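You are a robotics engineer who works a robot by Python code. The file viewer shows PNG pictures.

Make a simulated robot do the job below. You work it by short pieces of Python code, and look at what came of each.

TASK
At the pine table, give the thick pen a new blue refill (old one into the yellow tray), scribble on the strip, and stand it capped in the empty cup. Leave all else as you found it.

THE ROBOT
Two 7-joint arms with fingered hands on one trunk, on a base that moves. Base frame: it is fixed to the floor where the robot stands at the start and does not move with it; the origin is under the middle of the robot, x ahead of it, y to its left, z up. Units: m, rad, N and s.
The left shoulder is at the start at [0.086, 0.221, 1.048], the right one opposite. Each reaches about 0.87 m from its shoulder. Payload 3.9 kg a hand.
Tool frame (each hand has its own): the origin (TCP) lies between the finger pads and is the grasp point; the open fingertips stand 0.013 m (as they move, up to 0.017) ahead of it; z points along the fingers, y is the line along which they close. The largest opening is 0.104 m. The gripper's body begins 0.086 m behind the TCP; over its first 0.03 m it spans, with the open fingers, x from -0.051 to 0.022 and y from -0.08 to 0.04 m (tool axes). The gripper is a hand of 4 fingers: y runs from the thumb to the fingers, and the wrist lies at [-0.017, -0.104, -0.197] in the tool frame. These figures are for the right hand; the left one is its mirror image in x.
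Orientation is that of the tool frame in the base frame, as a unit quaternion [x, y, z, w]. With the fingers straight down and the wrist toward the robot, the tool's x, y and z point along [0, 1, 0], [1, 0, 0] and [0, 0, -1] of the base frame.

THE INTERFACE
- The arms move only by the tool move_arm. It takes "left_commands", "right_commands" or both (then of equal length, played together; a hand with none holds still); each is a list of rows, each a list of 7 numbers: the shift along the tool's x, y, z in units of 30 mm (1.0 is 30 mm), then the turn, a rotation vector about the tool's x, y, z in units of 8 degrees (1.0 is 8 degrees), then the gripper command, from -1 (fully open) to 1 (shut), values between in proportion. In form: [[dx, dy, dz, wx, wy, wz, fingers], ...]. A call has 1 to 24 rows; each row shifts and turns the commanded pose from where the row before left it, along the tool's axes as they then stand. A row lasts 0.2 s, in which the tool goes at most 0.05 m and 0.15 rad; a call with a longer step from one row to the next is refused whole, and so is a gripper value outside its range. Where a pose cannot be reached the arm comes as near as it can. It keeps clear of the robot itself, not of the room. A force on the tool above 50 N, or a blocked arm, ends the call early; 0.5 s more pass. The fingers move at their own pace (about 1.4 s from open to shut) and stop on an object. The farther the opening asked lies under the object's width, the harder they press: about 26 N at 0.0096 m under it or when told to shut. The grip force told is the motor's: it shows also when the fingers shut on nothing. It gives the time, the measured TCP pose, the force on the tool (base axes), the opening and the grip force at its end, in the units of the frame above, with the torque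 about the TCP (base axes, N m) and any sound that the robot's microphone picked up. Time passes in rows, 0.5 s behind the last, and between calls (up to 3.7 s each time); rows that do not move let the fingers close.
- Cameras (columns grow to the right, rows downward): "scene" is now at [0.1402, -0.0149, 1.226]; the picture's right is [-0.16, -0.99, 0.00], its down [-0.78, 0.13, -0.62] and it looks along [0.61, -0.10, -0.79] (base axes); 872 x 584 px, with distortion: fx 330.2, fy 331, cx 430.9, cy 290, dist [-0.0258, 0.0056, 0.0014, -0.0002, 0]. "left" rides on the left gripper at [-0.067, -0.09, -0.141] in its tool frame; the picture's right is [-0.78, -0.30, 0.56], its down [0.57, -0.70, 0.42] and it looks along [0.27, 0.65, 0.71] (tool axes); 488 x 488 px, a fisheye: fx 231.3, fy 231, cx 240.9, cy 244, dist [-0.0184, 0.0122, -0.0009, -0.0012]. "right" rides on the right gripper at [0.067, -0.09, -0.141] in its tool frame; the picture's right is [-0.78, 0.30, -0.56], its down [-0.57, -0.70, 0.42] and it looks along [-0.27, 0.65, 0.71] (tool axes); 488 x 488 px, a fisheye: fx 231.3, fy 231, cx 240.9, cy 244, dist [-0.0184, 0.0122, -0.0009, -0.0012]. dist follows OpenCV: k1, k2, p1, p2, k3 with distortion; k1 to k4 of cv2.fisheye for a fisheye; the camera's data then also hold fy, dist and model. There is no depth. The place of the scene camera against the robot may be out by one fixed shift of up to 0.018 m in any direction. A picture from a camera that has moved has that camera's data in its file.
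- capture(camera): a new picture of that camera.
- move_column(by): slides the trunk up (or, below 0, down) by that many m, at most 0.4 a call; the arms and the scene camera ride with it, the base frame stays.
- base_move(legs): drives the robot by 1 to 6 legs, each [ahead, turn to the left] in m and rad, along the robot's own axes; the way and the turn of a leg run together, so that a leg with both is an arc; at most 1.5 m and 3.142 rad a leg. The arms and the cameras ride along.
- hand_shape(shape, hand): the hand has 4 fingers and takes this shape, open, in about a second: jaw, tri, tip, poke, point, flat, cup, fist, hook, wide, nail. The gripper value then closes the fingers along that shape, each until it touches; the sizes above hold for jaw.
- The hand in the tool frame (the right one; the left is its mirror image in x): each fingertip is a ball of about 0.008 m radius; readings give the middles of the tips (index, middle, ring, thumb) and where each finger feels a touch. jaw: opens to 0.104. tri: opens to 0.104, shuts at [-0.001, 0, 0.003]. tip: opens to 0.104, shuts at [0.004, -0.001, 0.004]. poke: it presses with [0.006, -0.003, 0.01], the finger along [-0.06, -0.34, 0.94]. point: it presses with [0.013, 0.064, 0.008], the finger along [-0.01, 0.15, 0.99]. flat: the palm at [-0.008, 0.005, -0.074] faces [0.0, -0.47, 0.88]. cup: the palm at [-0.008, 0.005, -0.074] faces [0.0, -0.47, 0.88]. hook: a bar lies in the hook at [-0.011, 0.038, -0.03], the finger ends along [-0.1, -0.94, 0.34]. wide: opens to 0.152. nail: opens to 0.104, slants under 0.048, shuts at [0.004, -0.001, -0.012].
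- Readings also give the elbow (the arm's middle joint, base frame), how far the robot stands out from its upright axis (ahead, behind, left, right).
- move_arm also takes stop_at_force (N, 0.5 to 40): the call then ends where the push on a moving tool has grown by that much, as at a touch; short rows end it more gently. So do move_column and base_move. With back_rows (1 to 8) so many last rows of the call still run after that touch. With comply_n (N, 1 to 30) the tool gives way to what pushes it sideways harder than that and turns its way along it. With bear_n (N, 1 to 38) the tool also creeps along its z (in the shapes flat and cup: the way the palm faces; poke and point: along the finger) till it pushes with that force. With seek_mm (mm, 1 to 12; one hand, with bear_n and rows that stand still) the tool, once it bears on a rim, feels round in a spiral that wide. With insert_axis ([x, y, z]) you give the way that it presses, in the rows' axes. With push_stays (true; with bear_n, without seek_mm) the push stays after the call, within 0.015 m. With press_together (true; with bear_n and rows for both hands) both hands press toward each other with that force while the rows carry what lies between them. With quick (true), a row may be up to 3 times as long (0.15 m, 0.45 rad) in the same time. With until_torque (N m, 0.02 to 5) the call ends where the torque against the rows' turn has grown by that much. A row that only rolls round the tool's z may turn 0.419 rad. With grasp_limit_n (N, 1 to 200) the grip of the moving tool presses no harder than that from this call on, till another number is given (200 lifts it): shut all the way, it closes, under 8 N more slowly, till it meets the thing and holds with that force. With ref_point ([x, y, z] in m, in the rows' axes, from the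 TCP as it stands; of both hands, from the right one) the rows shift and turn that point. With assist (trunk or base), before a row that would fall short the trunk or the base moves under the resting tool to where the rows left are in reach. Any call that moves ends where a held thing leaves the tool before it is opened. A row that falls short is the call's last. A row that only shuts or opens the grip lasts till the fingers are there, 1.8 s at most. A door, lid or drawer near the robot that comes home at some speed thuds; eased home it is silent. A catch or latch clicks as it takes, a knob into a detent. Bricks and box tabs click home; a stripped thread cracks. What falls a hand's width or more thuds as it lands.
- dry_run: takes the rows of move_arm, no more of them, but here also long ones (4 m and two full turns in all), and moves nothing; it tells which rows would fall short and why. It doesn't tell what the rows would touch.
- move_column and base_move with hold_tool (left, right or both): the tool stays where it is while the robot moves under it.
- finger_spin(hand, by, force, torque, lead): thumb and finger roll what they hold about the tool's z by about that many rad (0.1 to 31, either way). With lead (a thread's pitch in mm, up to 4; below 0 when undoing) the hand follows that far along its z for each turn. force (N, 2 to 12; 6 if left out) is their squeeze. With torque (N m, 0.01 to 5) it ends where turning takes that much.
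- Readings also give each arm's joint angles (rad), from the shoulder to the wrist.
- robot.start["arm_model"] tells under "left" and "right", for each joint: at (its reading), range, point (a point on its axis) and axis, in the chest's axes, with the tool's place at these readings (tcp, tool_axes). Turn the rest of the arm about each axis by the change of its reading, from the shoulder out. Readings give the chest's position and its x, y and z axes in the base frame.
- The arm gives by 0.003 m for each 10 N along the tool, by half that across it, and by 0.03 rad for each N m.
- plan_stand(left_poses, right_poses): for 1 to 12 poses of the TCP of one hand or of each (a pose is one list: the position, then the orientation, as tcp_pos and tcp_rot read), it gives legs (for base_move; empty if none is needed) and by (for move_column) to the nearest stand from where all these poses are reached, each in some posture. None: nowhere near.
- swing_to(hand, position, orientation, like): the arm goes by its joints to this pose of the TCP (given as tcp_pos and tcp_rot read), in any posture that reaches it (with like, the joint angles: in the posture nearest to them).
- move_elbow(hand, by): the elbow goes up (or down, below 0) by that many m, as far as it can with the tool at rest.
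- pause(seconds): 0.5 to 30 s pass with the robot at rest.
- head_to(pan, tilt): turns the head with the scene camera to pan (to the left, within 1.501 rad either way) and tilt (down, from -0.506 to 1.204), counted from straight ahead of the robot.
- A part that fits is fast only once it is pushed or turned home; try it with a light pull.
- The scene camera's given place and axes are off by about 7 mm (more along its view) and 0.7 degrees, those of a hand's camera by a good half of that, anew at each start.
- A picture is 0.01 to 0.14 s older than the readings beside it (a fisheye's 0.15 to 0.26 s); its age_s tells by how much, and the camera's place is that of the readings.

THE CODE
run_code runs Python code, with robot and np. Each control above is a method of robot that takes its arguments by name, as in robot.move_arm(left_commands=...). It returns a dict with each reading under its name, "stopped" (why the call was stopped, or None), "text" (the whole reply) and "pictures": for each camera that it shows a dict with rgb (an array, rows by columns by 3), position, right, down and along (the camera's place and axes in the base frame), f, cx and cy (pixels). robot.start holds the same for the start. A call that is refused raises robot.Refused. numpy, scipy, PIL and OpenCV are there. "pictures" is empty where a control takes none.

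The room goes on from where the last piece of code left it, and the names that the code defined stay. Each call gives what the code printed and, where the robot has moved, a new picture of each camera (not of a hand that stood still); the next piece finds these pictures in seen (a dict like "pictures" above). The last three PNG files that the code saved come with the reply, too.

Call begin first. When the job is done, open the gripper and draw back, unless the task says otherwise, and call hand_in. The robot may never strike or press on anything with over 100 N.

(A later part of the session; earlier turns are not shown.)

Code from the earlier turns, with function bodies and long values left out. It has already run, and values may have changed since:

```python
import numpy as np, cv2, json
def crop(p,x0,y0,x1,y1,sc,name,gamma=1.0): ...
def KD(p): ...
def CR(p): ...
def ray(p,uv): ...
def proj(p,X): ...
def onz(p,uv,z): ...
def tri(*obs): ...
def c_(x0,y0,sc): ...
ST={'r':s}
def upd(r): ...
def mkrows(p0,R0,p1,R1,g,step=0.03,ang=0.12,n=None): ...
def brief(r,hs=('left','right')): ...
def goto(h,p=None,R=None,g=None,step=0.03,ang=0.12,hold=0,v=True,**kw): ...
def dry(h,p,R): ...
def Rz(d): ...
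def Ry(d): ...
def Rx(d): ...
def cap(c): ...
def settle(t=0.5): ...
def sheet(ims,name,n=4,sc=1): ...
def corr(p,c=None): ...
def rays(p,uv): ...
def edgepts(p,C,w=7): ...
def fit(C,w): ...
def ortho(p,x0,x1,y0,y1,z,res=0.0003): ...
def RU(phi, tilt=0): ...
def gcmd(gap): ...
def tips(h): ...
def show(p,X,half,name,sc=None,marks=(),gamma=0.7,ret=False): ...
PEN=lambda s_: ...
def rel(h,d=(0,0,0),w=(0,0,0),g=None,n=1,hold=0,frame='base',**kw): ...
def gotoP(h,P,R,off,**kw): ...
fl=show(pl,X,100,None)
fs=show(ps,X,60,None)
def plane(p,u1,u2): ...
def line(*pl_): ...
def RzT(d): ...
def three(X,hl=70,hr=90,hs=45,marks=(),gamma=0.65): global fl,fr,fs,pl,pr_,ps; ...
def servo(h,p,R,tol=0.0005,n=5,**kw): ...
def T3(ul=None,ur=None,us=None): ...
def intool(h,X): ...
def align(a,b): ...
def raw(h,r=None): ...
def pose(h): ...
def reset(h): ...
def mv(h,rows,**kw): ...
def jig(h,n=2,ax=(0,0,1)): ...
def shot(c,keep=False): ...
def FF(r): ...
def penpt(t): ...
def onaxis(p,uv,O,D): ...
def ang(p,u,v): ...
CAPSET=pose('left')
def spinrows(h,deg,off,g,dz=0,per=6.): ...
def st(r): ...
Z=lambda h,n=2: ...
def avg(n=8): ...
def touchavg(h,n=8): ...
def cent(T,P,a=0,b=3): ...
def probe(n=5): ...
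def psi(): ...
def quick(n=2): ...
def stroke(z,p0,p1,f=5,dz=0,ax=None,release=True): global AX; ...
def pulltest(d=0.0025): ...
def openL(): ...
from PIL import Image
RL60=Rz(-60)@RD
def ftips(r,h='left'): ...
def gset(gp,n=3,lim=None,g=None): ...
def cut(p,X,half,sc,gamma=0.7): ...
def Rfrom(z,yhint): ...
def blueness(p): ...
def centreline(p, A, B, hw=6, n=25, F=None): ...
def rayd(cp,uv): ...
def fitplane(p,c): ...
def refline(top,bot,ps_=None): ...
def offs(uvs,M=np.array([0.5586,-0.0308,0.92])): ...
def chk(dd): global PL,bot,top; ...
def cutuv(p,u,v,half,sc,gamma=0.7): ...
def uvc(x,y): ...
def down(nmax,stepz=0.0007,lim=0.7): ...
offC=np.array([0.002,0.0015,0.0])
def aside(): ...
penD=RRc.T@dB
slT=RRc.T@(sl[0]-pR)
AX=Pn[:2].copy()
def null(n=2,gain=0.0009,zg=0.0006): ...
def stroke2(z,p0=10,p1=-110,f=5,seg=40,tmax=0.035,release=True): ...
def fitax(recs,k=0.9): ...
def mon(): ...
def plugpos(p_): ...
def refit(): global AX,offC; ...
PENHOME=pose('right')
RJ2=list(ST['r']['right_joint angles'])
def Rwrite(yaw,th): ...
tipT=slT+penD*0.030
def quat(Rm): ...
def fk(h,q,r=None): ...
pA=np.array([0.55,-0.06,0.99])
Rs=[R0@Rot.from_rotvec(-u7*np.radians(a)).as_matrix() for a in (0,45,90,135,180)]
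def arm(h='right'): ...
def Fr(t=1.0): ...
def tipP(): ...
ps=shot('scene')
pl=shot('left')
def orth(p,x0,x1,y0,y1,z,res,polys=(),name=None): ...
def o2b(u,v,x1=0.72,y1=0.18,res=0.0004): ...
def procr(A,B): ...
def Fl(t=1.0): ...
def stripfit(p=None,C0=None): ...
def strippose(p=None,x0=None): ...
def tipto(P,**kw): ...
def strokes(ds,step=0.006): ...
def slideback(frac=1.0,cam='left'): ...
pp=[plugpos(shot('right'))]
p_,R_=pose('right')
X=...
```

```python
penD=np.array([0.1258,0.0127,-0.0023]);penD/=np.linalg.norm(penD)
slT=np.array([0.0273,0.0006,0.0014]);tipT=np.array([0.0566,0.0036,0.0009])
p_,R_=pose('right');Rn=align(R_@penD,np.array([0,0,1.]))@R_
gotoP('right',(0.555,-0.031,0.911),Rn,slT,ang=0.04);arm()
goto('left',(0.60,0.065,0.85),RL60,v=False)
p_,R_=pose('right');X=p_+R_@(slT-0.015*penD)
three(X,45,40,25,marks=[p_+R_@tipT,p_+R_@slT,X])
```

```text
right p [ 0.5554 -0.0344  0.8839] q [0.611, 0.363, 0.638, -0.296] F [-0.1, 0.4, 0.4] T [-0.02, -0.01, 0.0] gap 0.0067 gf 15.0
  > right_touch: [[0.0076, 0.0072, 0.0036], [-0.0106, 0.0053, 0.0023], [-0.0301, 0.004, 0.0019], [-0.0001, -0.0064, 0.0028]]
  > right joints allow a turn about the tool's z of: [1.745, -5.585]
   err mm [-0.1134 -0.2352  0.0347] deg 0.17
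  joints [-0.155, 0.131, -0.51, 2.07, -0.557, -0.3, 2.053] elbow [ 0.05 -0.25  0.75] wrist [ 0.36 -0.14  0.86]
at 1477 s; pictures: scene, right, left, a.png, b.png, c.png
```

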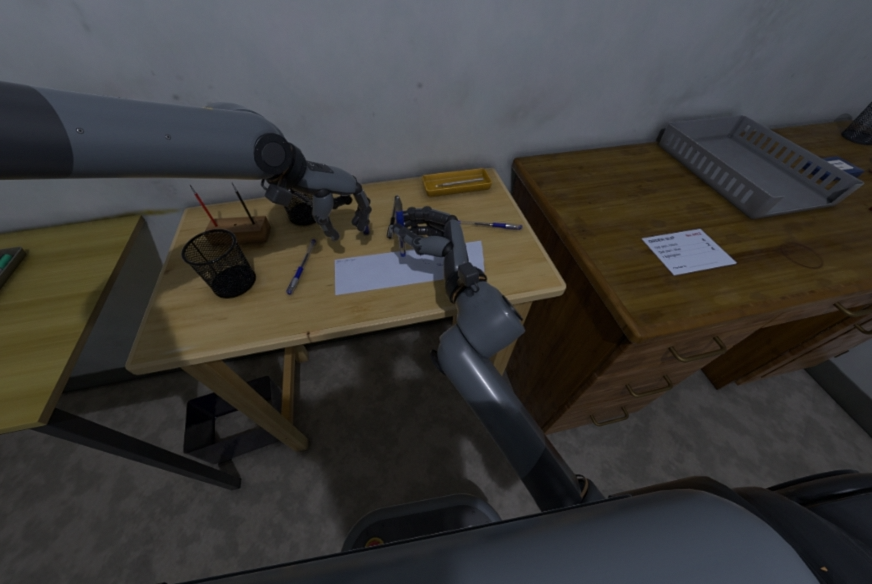

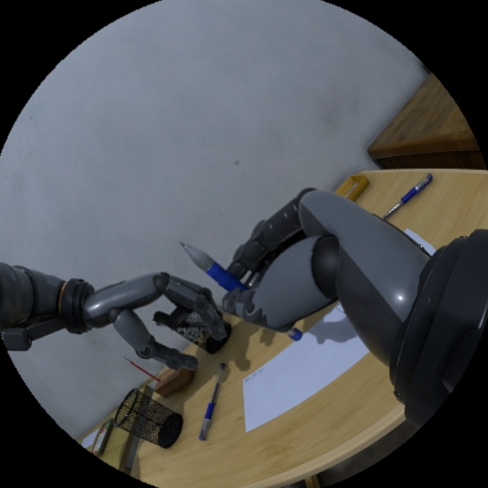

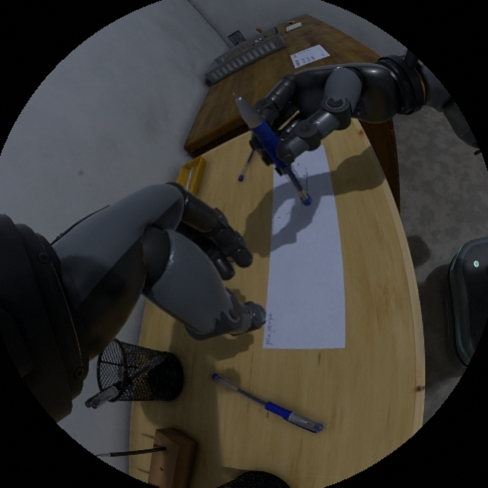

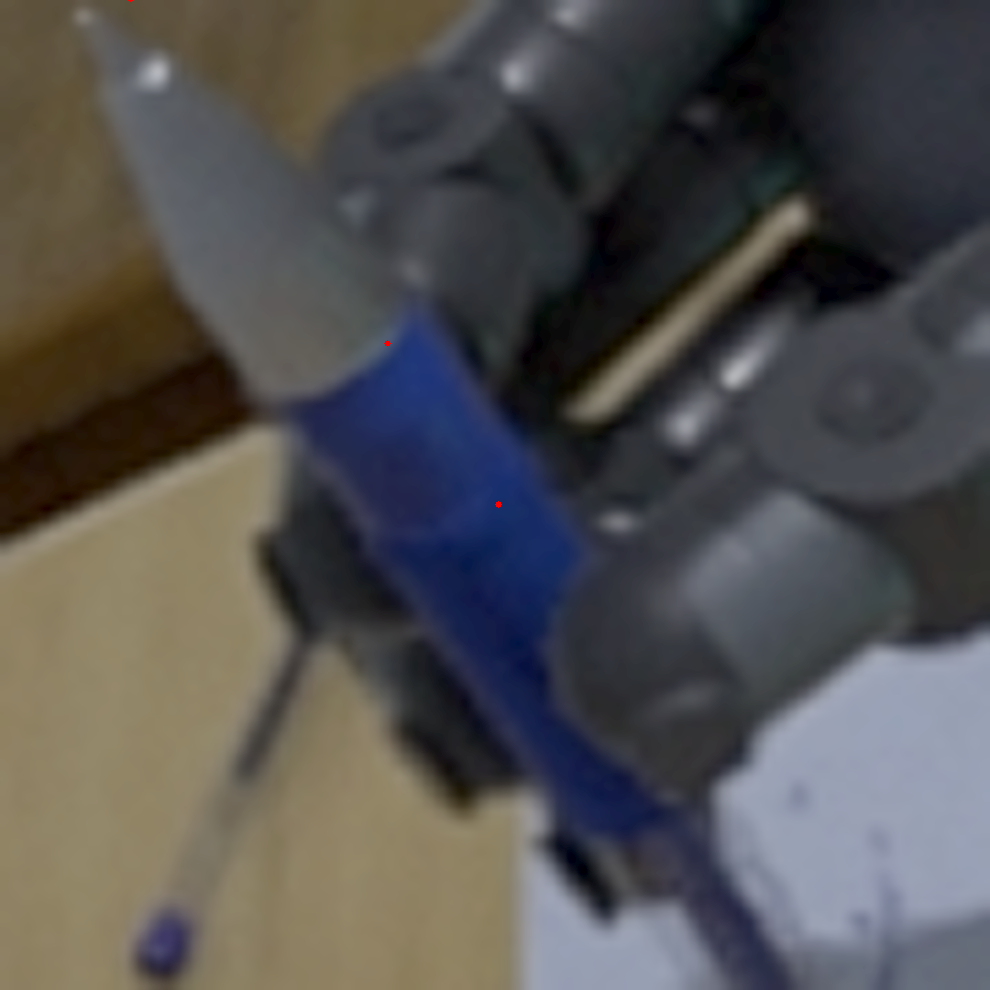

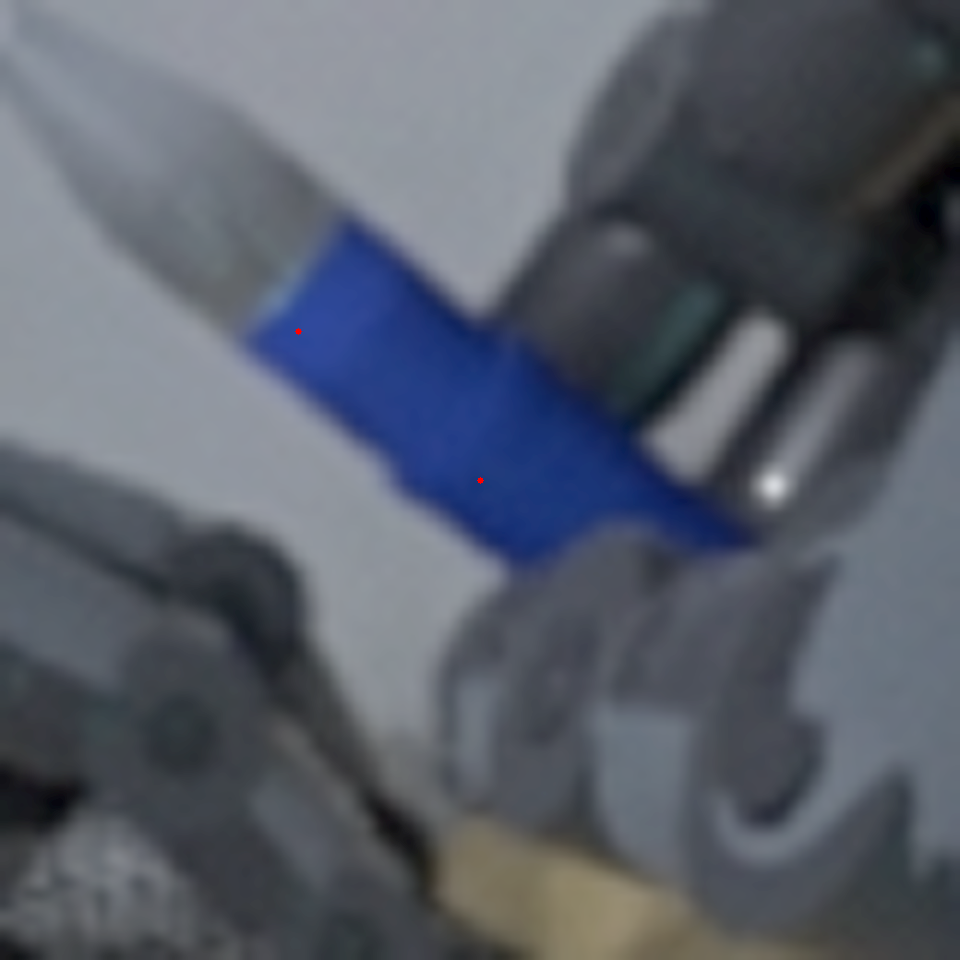

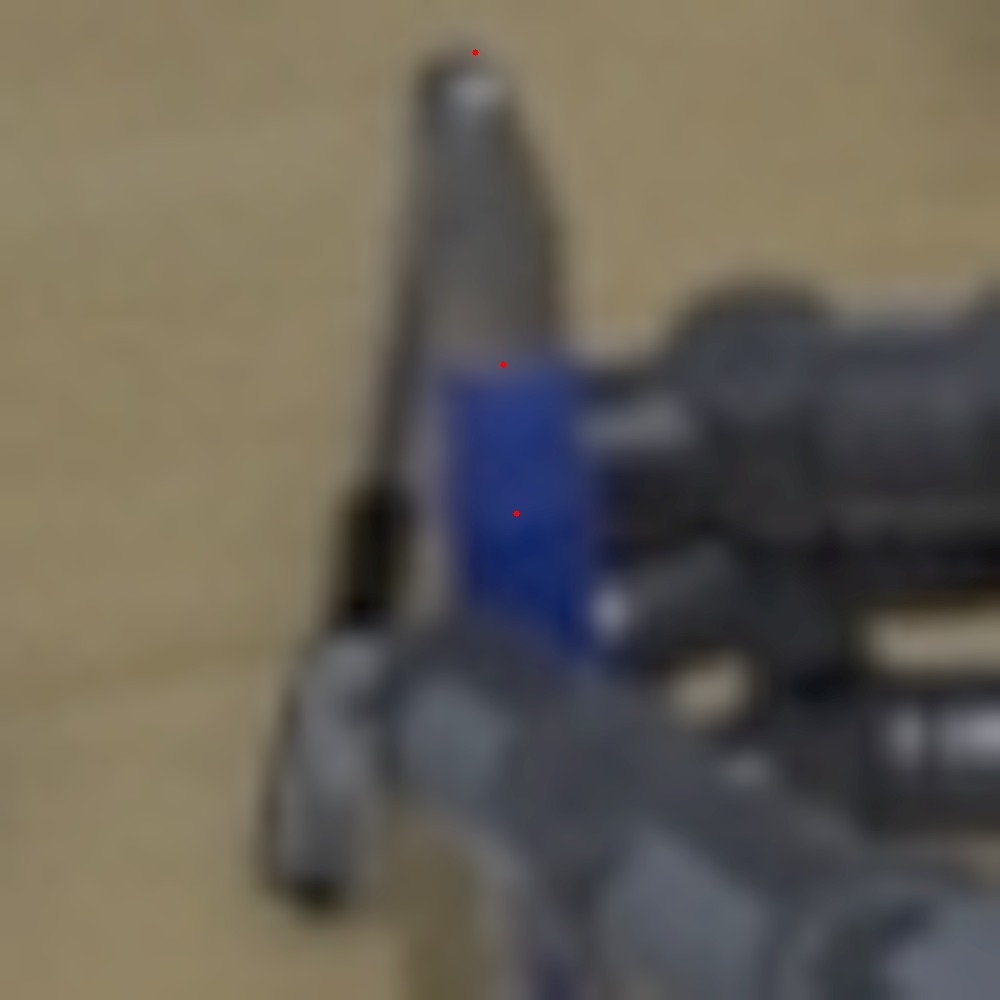

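```python
goto('left',(0.64,0.05,0.86),RL60,v=False)
goto('left',CAPSET[0]+[0,0,0.045],CAPSET[1],g=gcmd(0.032),hold=1)
jig('left',1)
capB=np.array([0.701,0.038,0.745])
three(capB+[0,0,0.024],50,30,25,marks=[capB,capB+[0,0,0.048]])
```

```text
left p [0.6982 0.0381 0.8194] q [0.966, 0.259, 0.0, 0.002] F [0.1, -0.2, -0.1] T [0.01, -0.01, -0.04] gap 0.0303 gf 0.1
  > right_touch: [[0.0077, 0.0064, 0.0042], [-0.0112, 0.0053, 0.0023], [-0.0302, 0.0024, 0.0028], [-0.0014, -0.0059, 0.0027]]
  > left joints allow a turn about the tool's z of: [0.524, -0.524]
   err mm [-0.3237 -0.036   0.3237] deg 0.09
at 1480 s; pictures: scene, left, a.png, b.png, c.png
```

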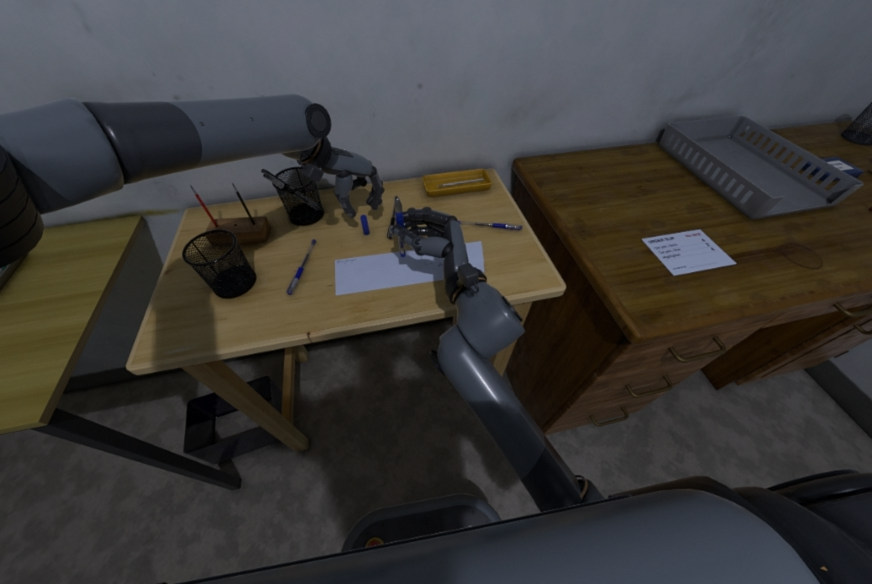

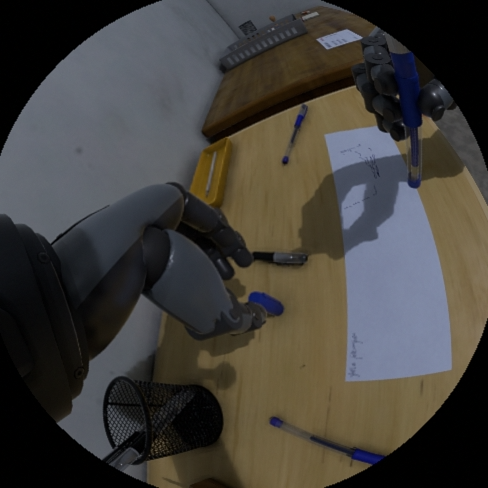

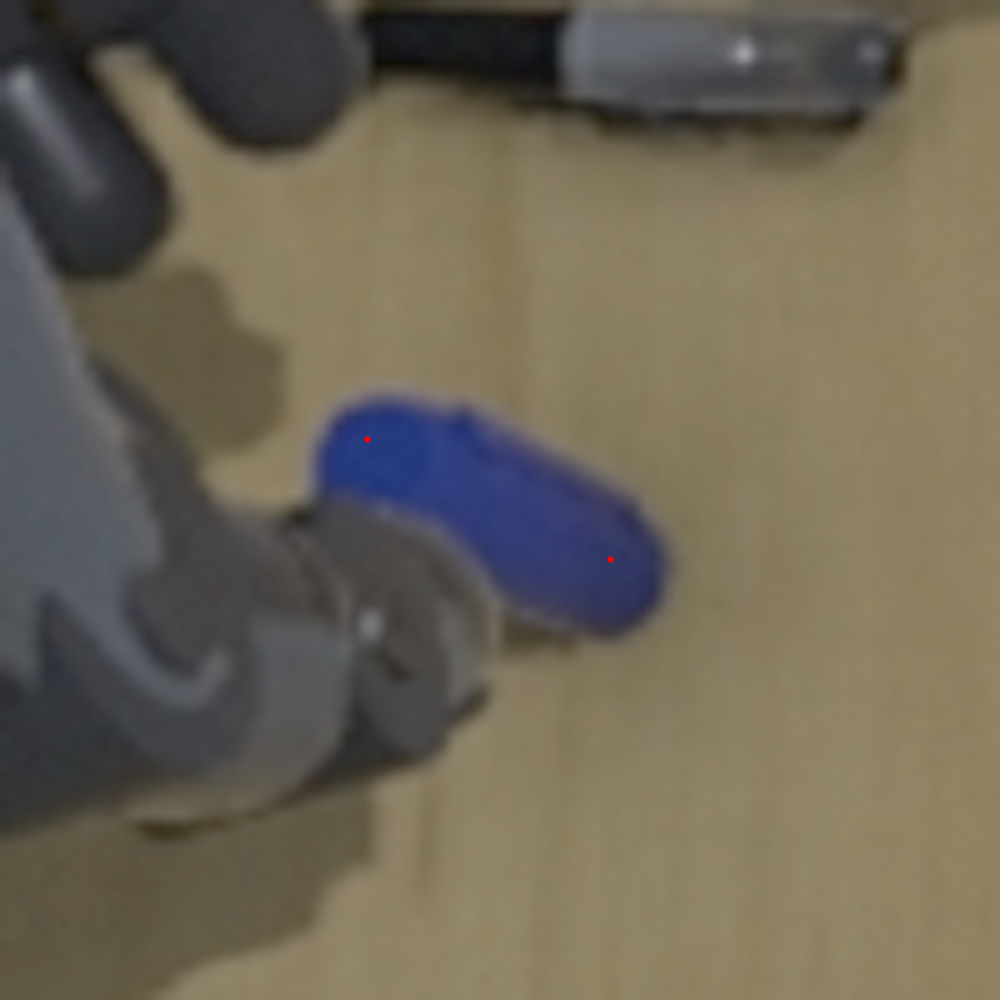

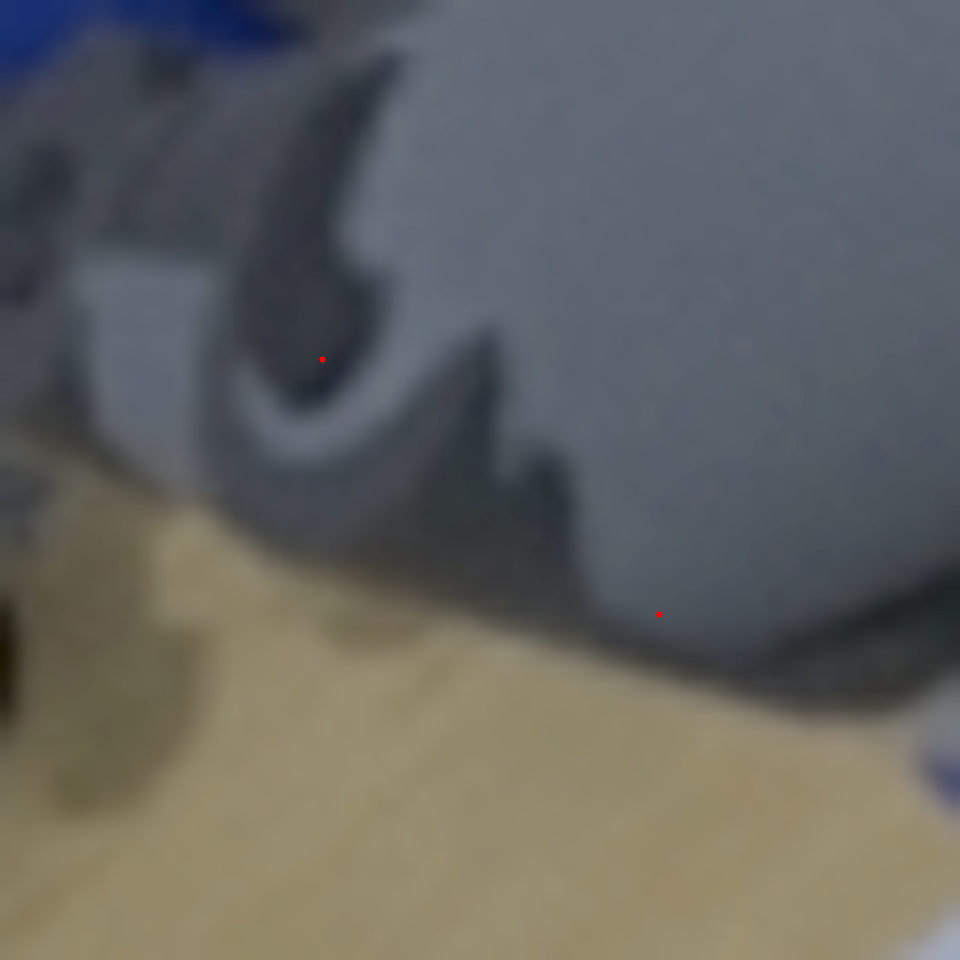

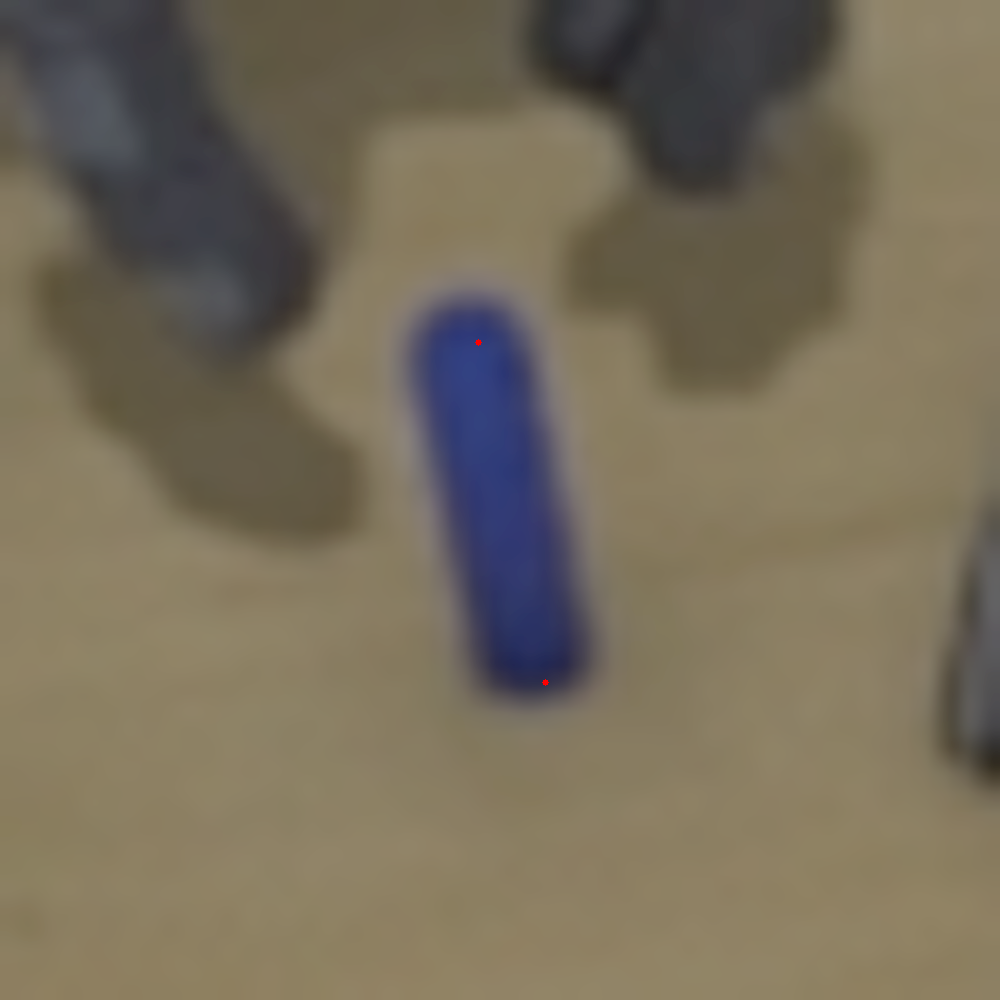

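```python
Xb=onz(corr(pl),fl(597,570),0.745);print(Xb, onz(corr(ps),fs(533,660),0.745), T3((378,462),None,(468,350)))
goto('left',CAPSET[0]+[0.001,0.001,0.0],CAPSET[1],step=0.008,hold=1)
gset(0.023,n=3,lim=5)
p_,R_=pose('left')
three(capB+[0,0,0.024],45,30,25,marks=[p_+R_@np.array(v) for v in ([0,0,0.003],[0,0,0.028],[0,0,-0.018])])
print(onz(corr(pl),fl(597,570),0.745))
```

```text
[0.7023 0.0391 0.745 ] [0.705  0.0391 0.745 ] (array([0.7005, 0.0394, 0.7921]), array([0.4, 0.4]))
left p [0.7002 0.0395 0.7746] q [0.966, 0.259, 0.001, 0.001] F [1.1, 0.1, -0.2] T [0.03, 0.0, 0.02] gap 0.0303 gf 0.0
  > right_touch: [[0.0072, 0.0071, 0.0044], [-0.0112, 0.0054, 0.0031], [-0.0304, 0.0032, 0.0016], [-0.0007, -0.0059, 0.0027]]
  > left joints allow a turn about the tool's z of: [0.524, -0.524]
   err mm [0.0261 0.0784 0.2876] deg 0.08
g 0.558 gap 0.0227 gf 0.1 ['left_mean force: [0.03, -0.08, -0.09]', 'left_fingertips: [[-0.0086, 0.0182, 0.0042], [0.0102, 0.0192, 0.0041], [0.0301, -0.007, -0.0537], [-0.0002, -0.0196, 0.0032]]']
[0.7082 0.0362 0.745 ]
at 1483 s; pictures: scene, left, a.png, b.png, c.png
```

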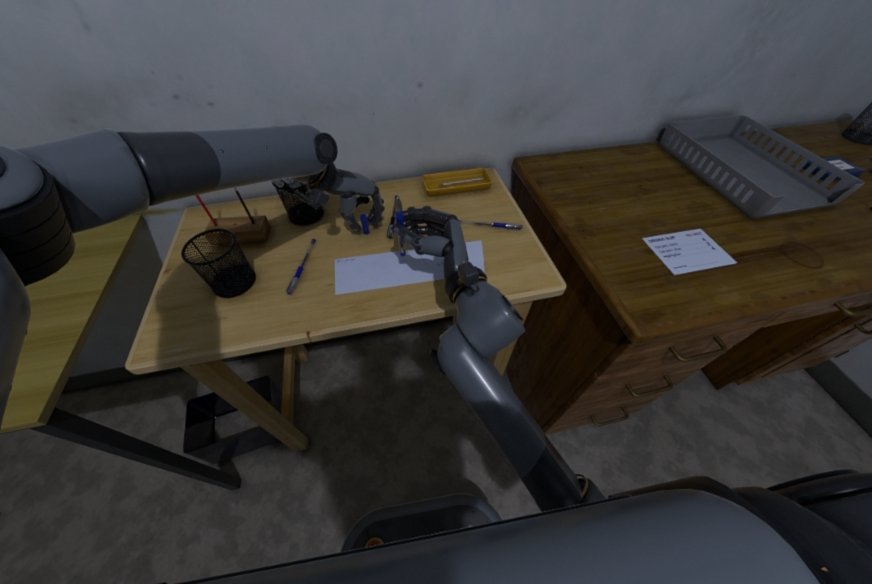

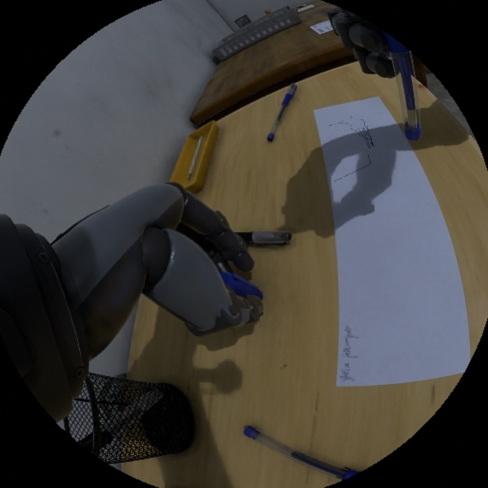

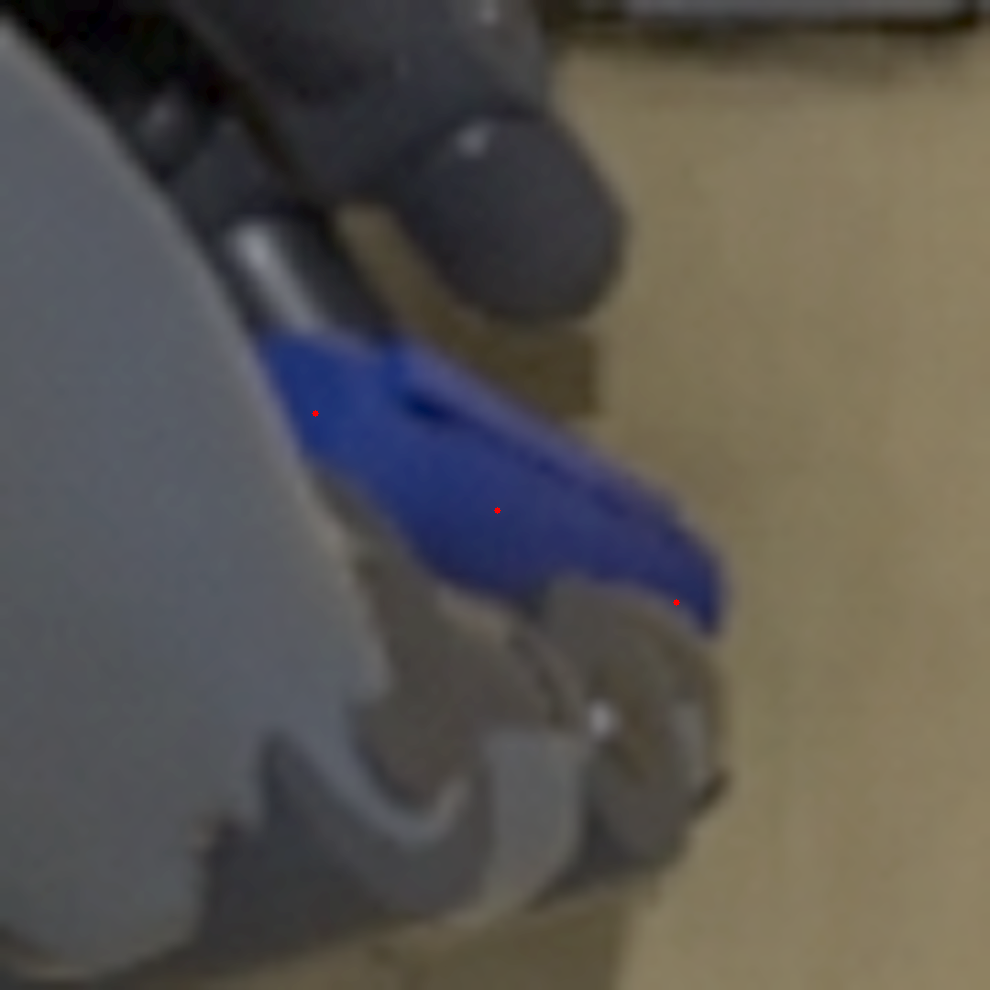

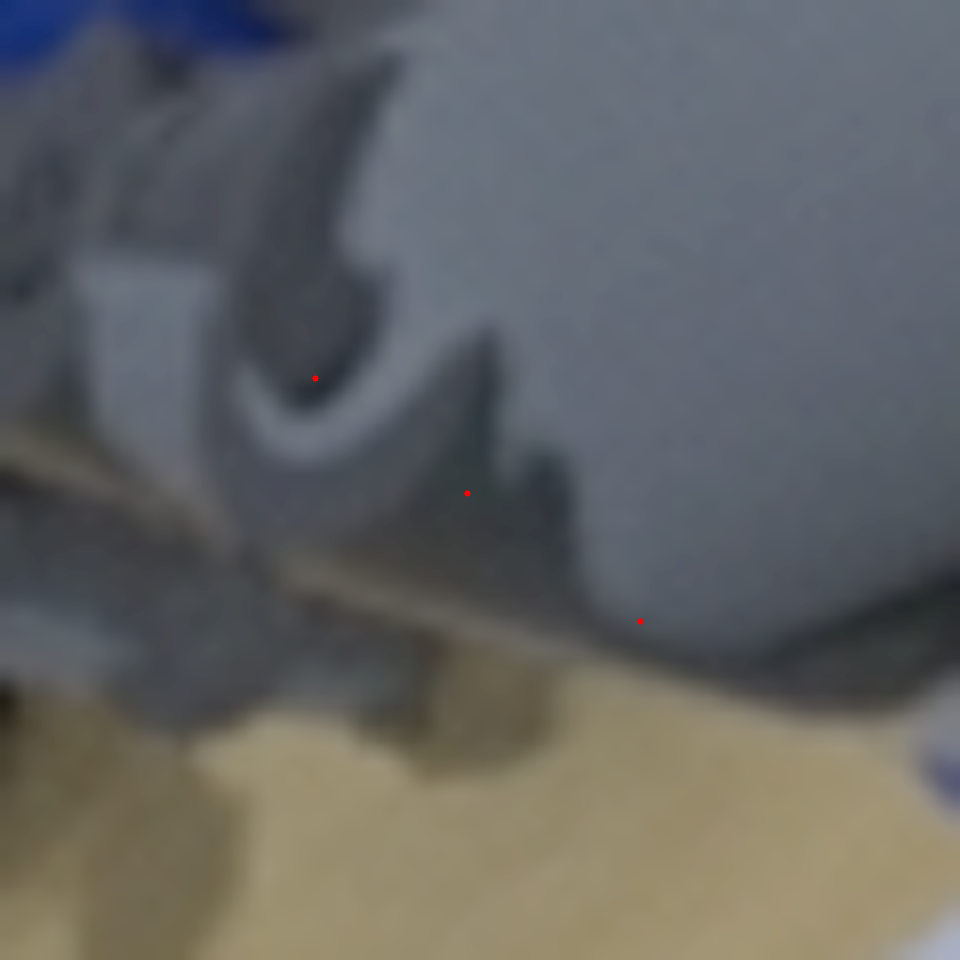

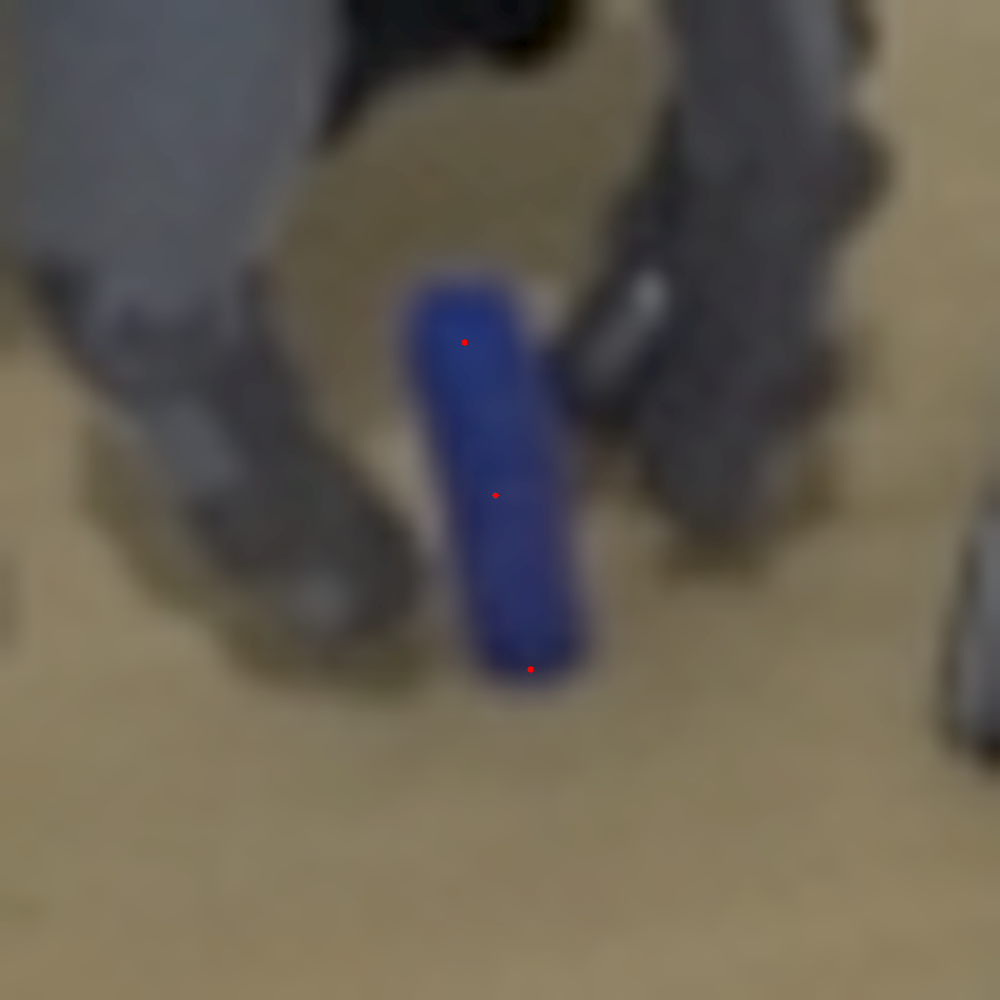

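```python
gset(0.018,n=2,lim=5)
gset(0,n=5,lim=5,g=1)
T,P=touchavg('left',4)
p_,R_=pose('left')
three(capB+[0,0,0.024],45,30,25,marks=[p_+R_@np.array(v) for v in ([0,0,0.003],[0,0,0.028],[0,0,-0.018])])
Image.open('a.png').save('b.png')
```

```text
g 0.654 gap 0.0193 gf 0.1 ['left_mean force: [0.14, 0.3, -0.13]', 'left_fingertips: [[-0.0074, 0.0155, 0.0041], [0.011, 0.0169, 0.0029], [0.0301, -0.007, -0.0537], [0.0001, -0.0186, 0.0026]]']
g 1 gap 0.0055 gf 5.2 ['left_mean force: [0.11, 0.09, 0.2]', 'left_fingertips: [[-0.0067, 0.0082, 0.0041], [0.0105, 0.0119, 0.0042], [0.0299, -0.0058, -0.0617], [0.0008, -0.0119, 0.0028]]', 'left_touch: [[-0.0037, 0.0015, 0.0037], [0.0089, 0.0064, 0.0036], -, [0.0014, -0.0063, 0.0036]]']
touch [4 4 0 4] [[-4.0, 2.1, 3.9], [9.2, 6.0, 3.9], [0.0, 0.0, 0.0], [2.1, -5.9, 3.0]] 
tips [[-6.7, 8.2, 4.1], [10.5, 11.9, 4.2], [30.7, -5.2, -62.4], [0.8, -11.9, 2.8]] F [ 0.15 -0.16  0.32] gap 0.0055 4.4
at 1488 s; pictures: scene, left, a.png, c.png, b.png
```

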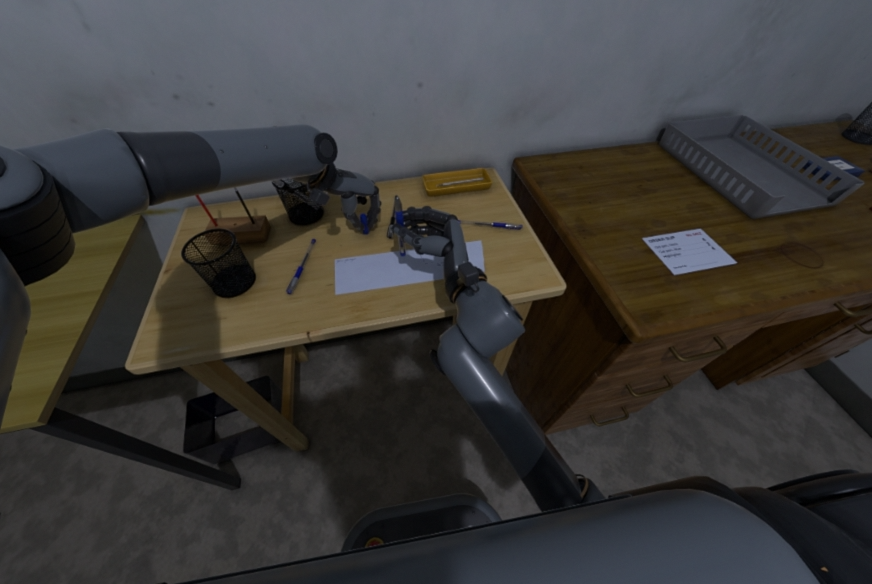

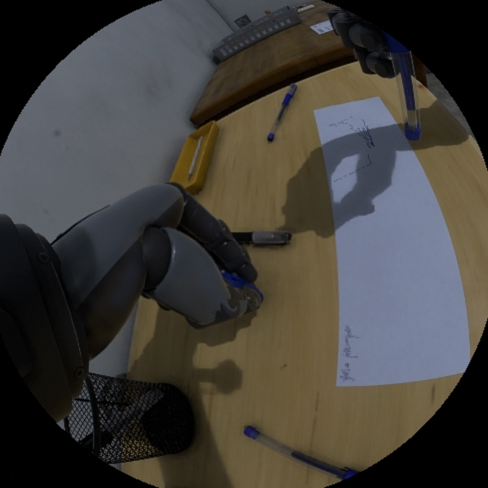

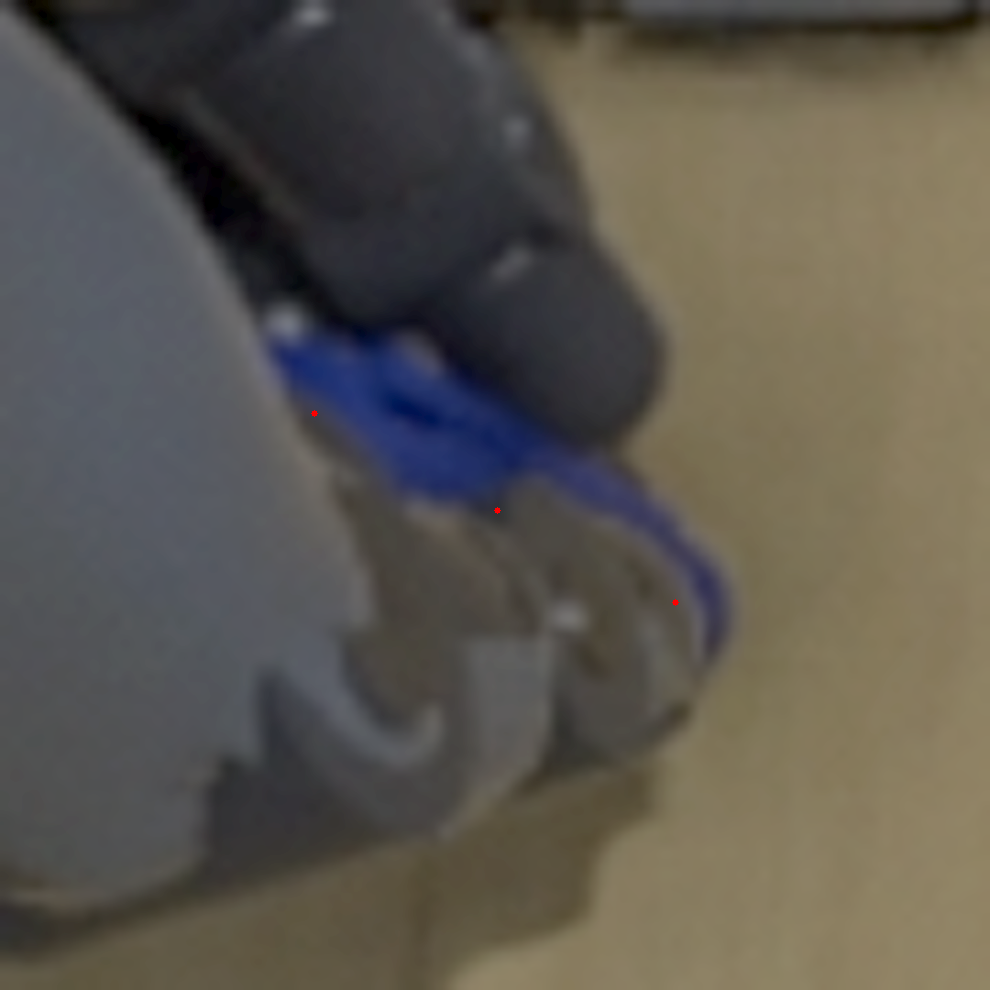

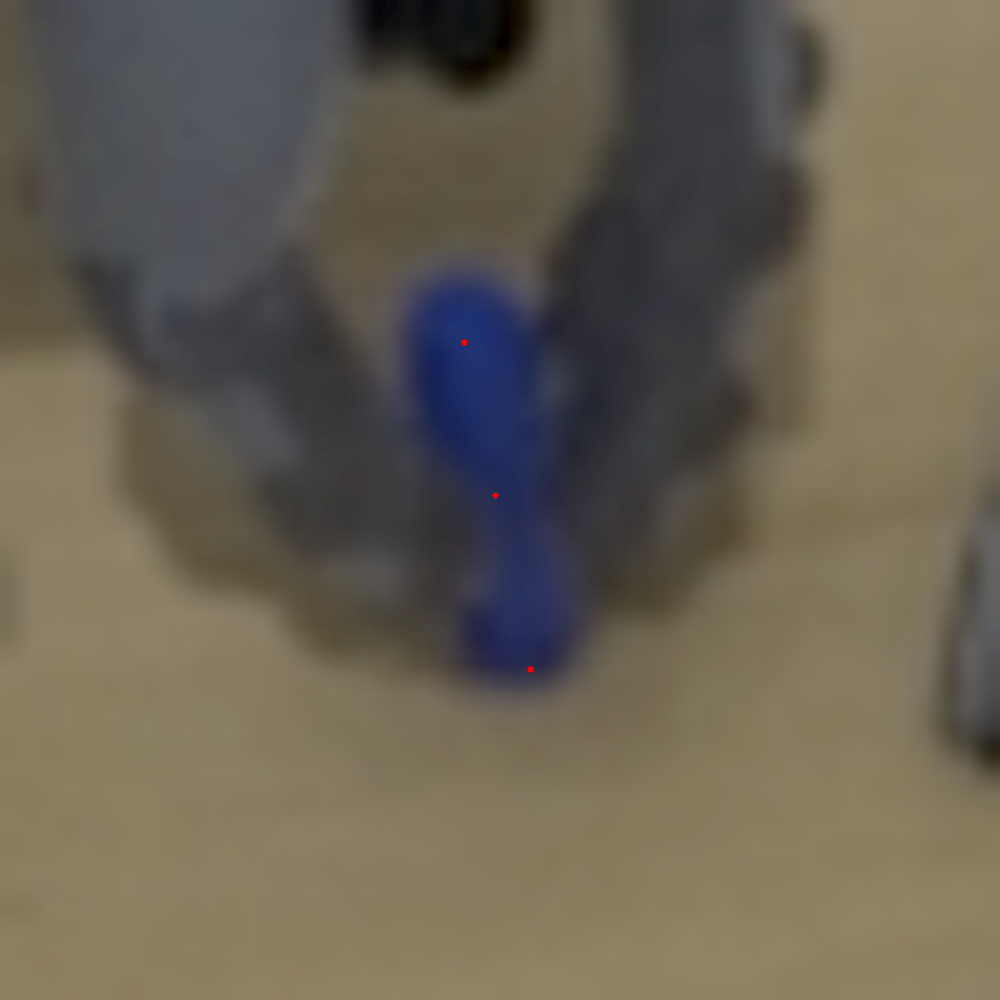

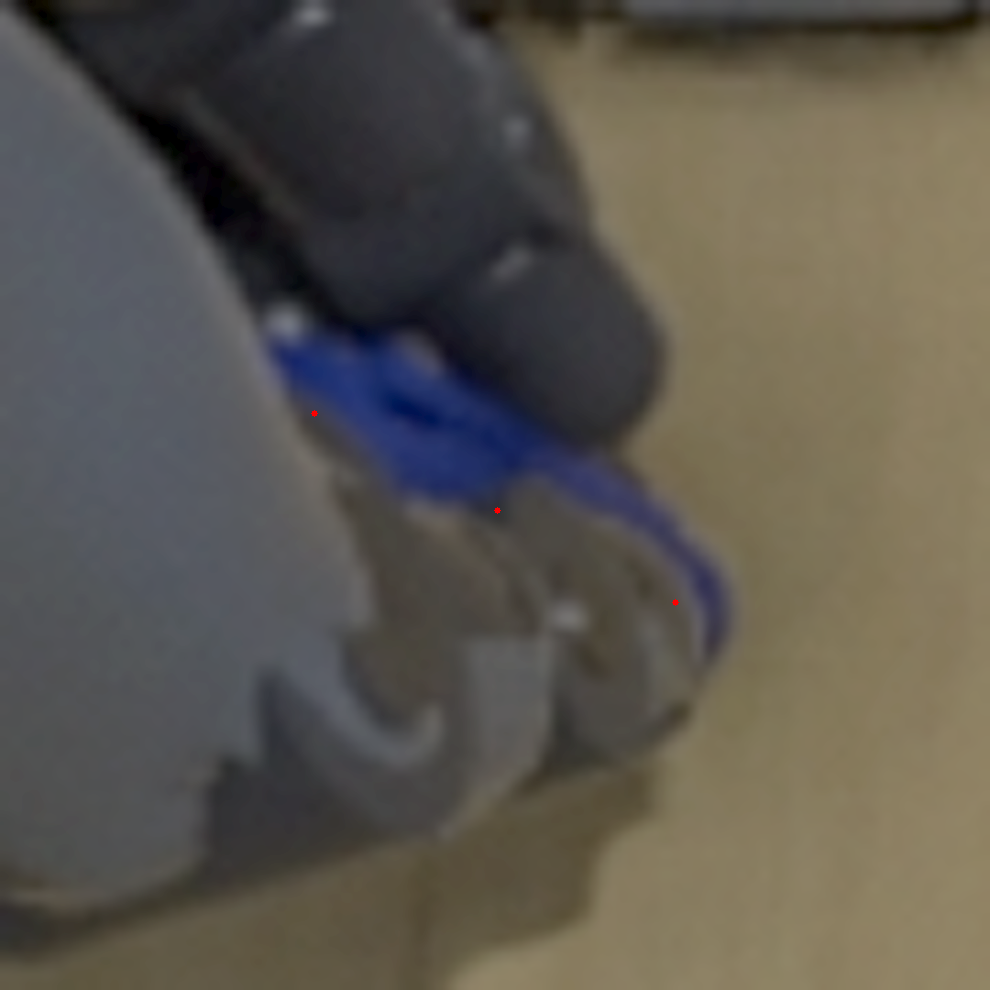

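```python
gset(0,n=3,lim=8,g=1)
rel('left',(0,0,0.02),n=4)
p_,R_=pose('left');goto('left',(p_[0],p_[1],0.98),R_,step=0.02,v=False)
offK=np.array([0.0034,0.0014,0.0295])
pr0,Rr0=pose('right');tp=pr0+Rr0@tipT;print(tp)
gotoP('left',tp+[0,0,0.008],RL60,offK,step=0.02,hold=1)
T,P=touchavg('left',3)
p_,R_=pose('left')
three(tp+[0,0,0.01],60,65,40,marks=[tp,p_+R_@offK,p_+R_@(offK-[0,0,0.048])])
```

```text
g 1 gap 0.0041 gf 7.9 ['left_mean force: [-0.13, -0.31, 0.13]', 'left_fingertips: [[-0.007, 0.0069, 0.0038], [0.0105, 0.0119, 0.0042], [0.0297, -0.005, -0.0644], [0.0008, -0.0119, 0.0028]]', 'left_touch: [[-0.0045, 0.0022, 0.0044], [0.0087, 0.0056, 0.0046], -, [0.0024, -0.0062, 0.0025]]']
[ 0.5548 -0.0314  0.9405]
left p [ 0.55   -0.0318  0.976 ] q [0.966, 0.26, 0.002, 0.001] F [-0.2, 0.8, -0.7] T [0.03, -0.03, -0.01] gap 0.0041 gf 8.2
  > left_touch: [[-0.0043, 0.0019, 0.004], [0.009, 0.0058, 0.0041], -, [0.0015, -0.0063, 0.0033]]
  > right_touch: [[0.0084, 0.0062, 0.0045], [-0.0109, 0.0051, 0.003], [-0.0298, 0.0031, 0.0031], [-0.0016, -0.0056, 0.0028]]
  > left joints allow a turn about the tool's z of: [1.92, -1.92]
   err mm [-0.7422  0.0252 -1.2503] deg 0.18
touch [3 3 0 3] [[-4.2, 1.7, 3.7], [8.9, 5.6, 4.1], [0.0, 0.0, 0.0], [1.7, -6.3, 2.9]] 
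tips [[-7.0, 6.9, 3.8], [10.5, 11.9, 4.2], [29.7, -5.0, -64.4], [0.8, -11.9, 2.8]] F [ 0.07 -0.02 -0.2 ] gap 0.0041 8.2
at 1497 s; pictures: scene, left, a.png, b.png, c.png
```

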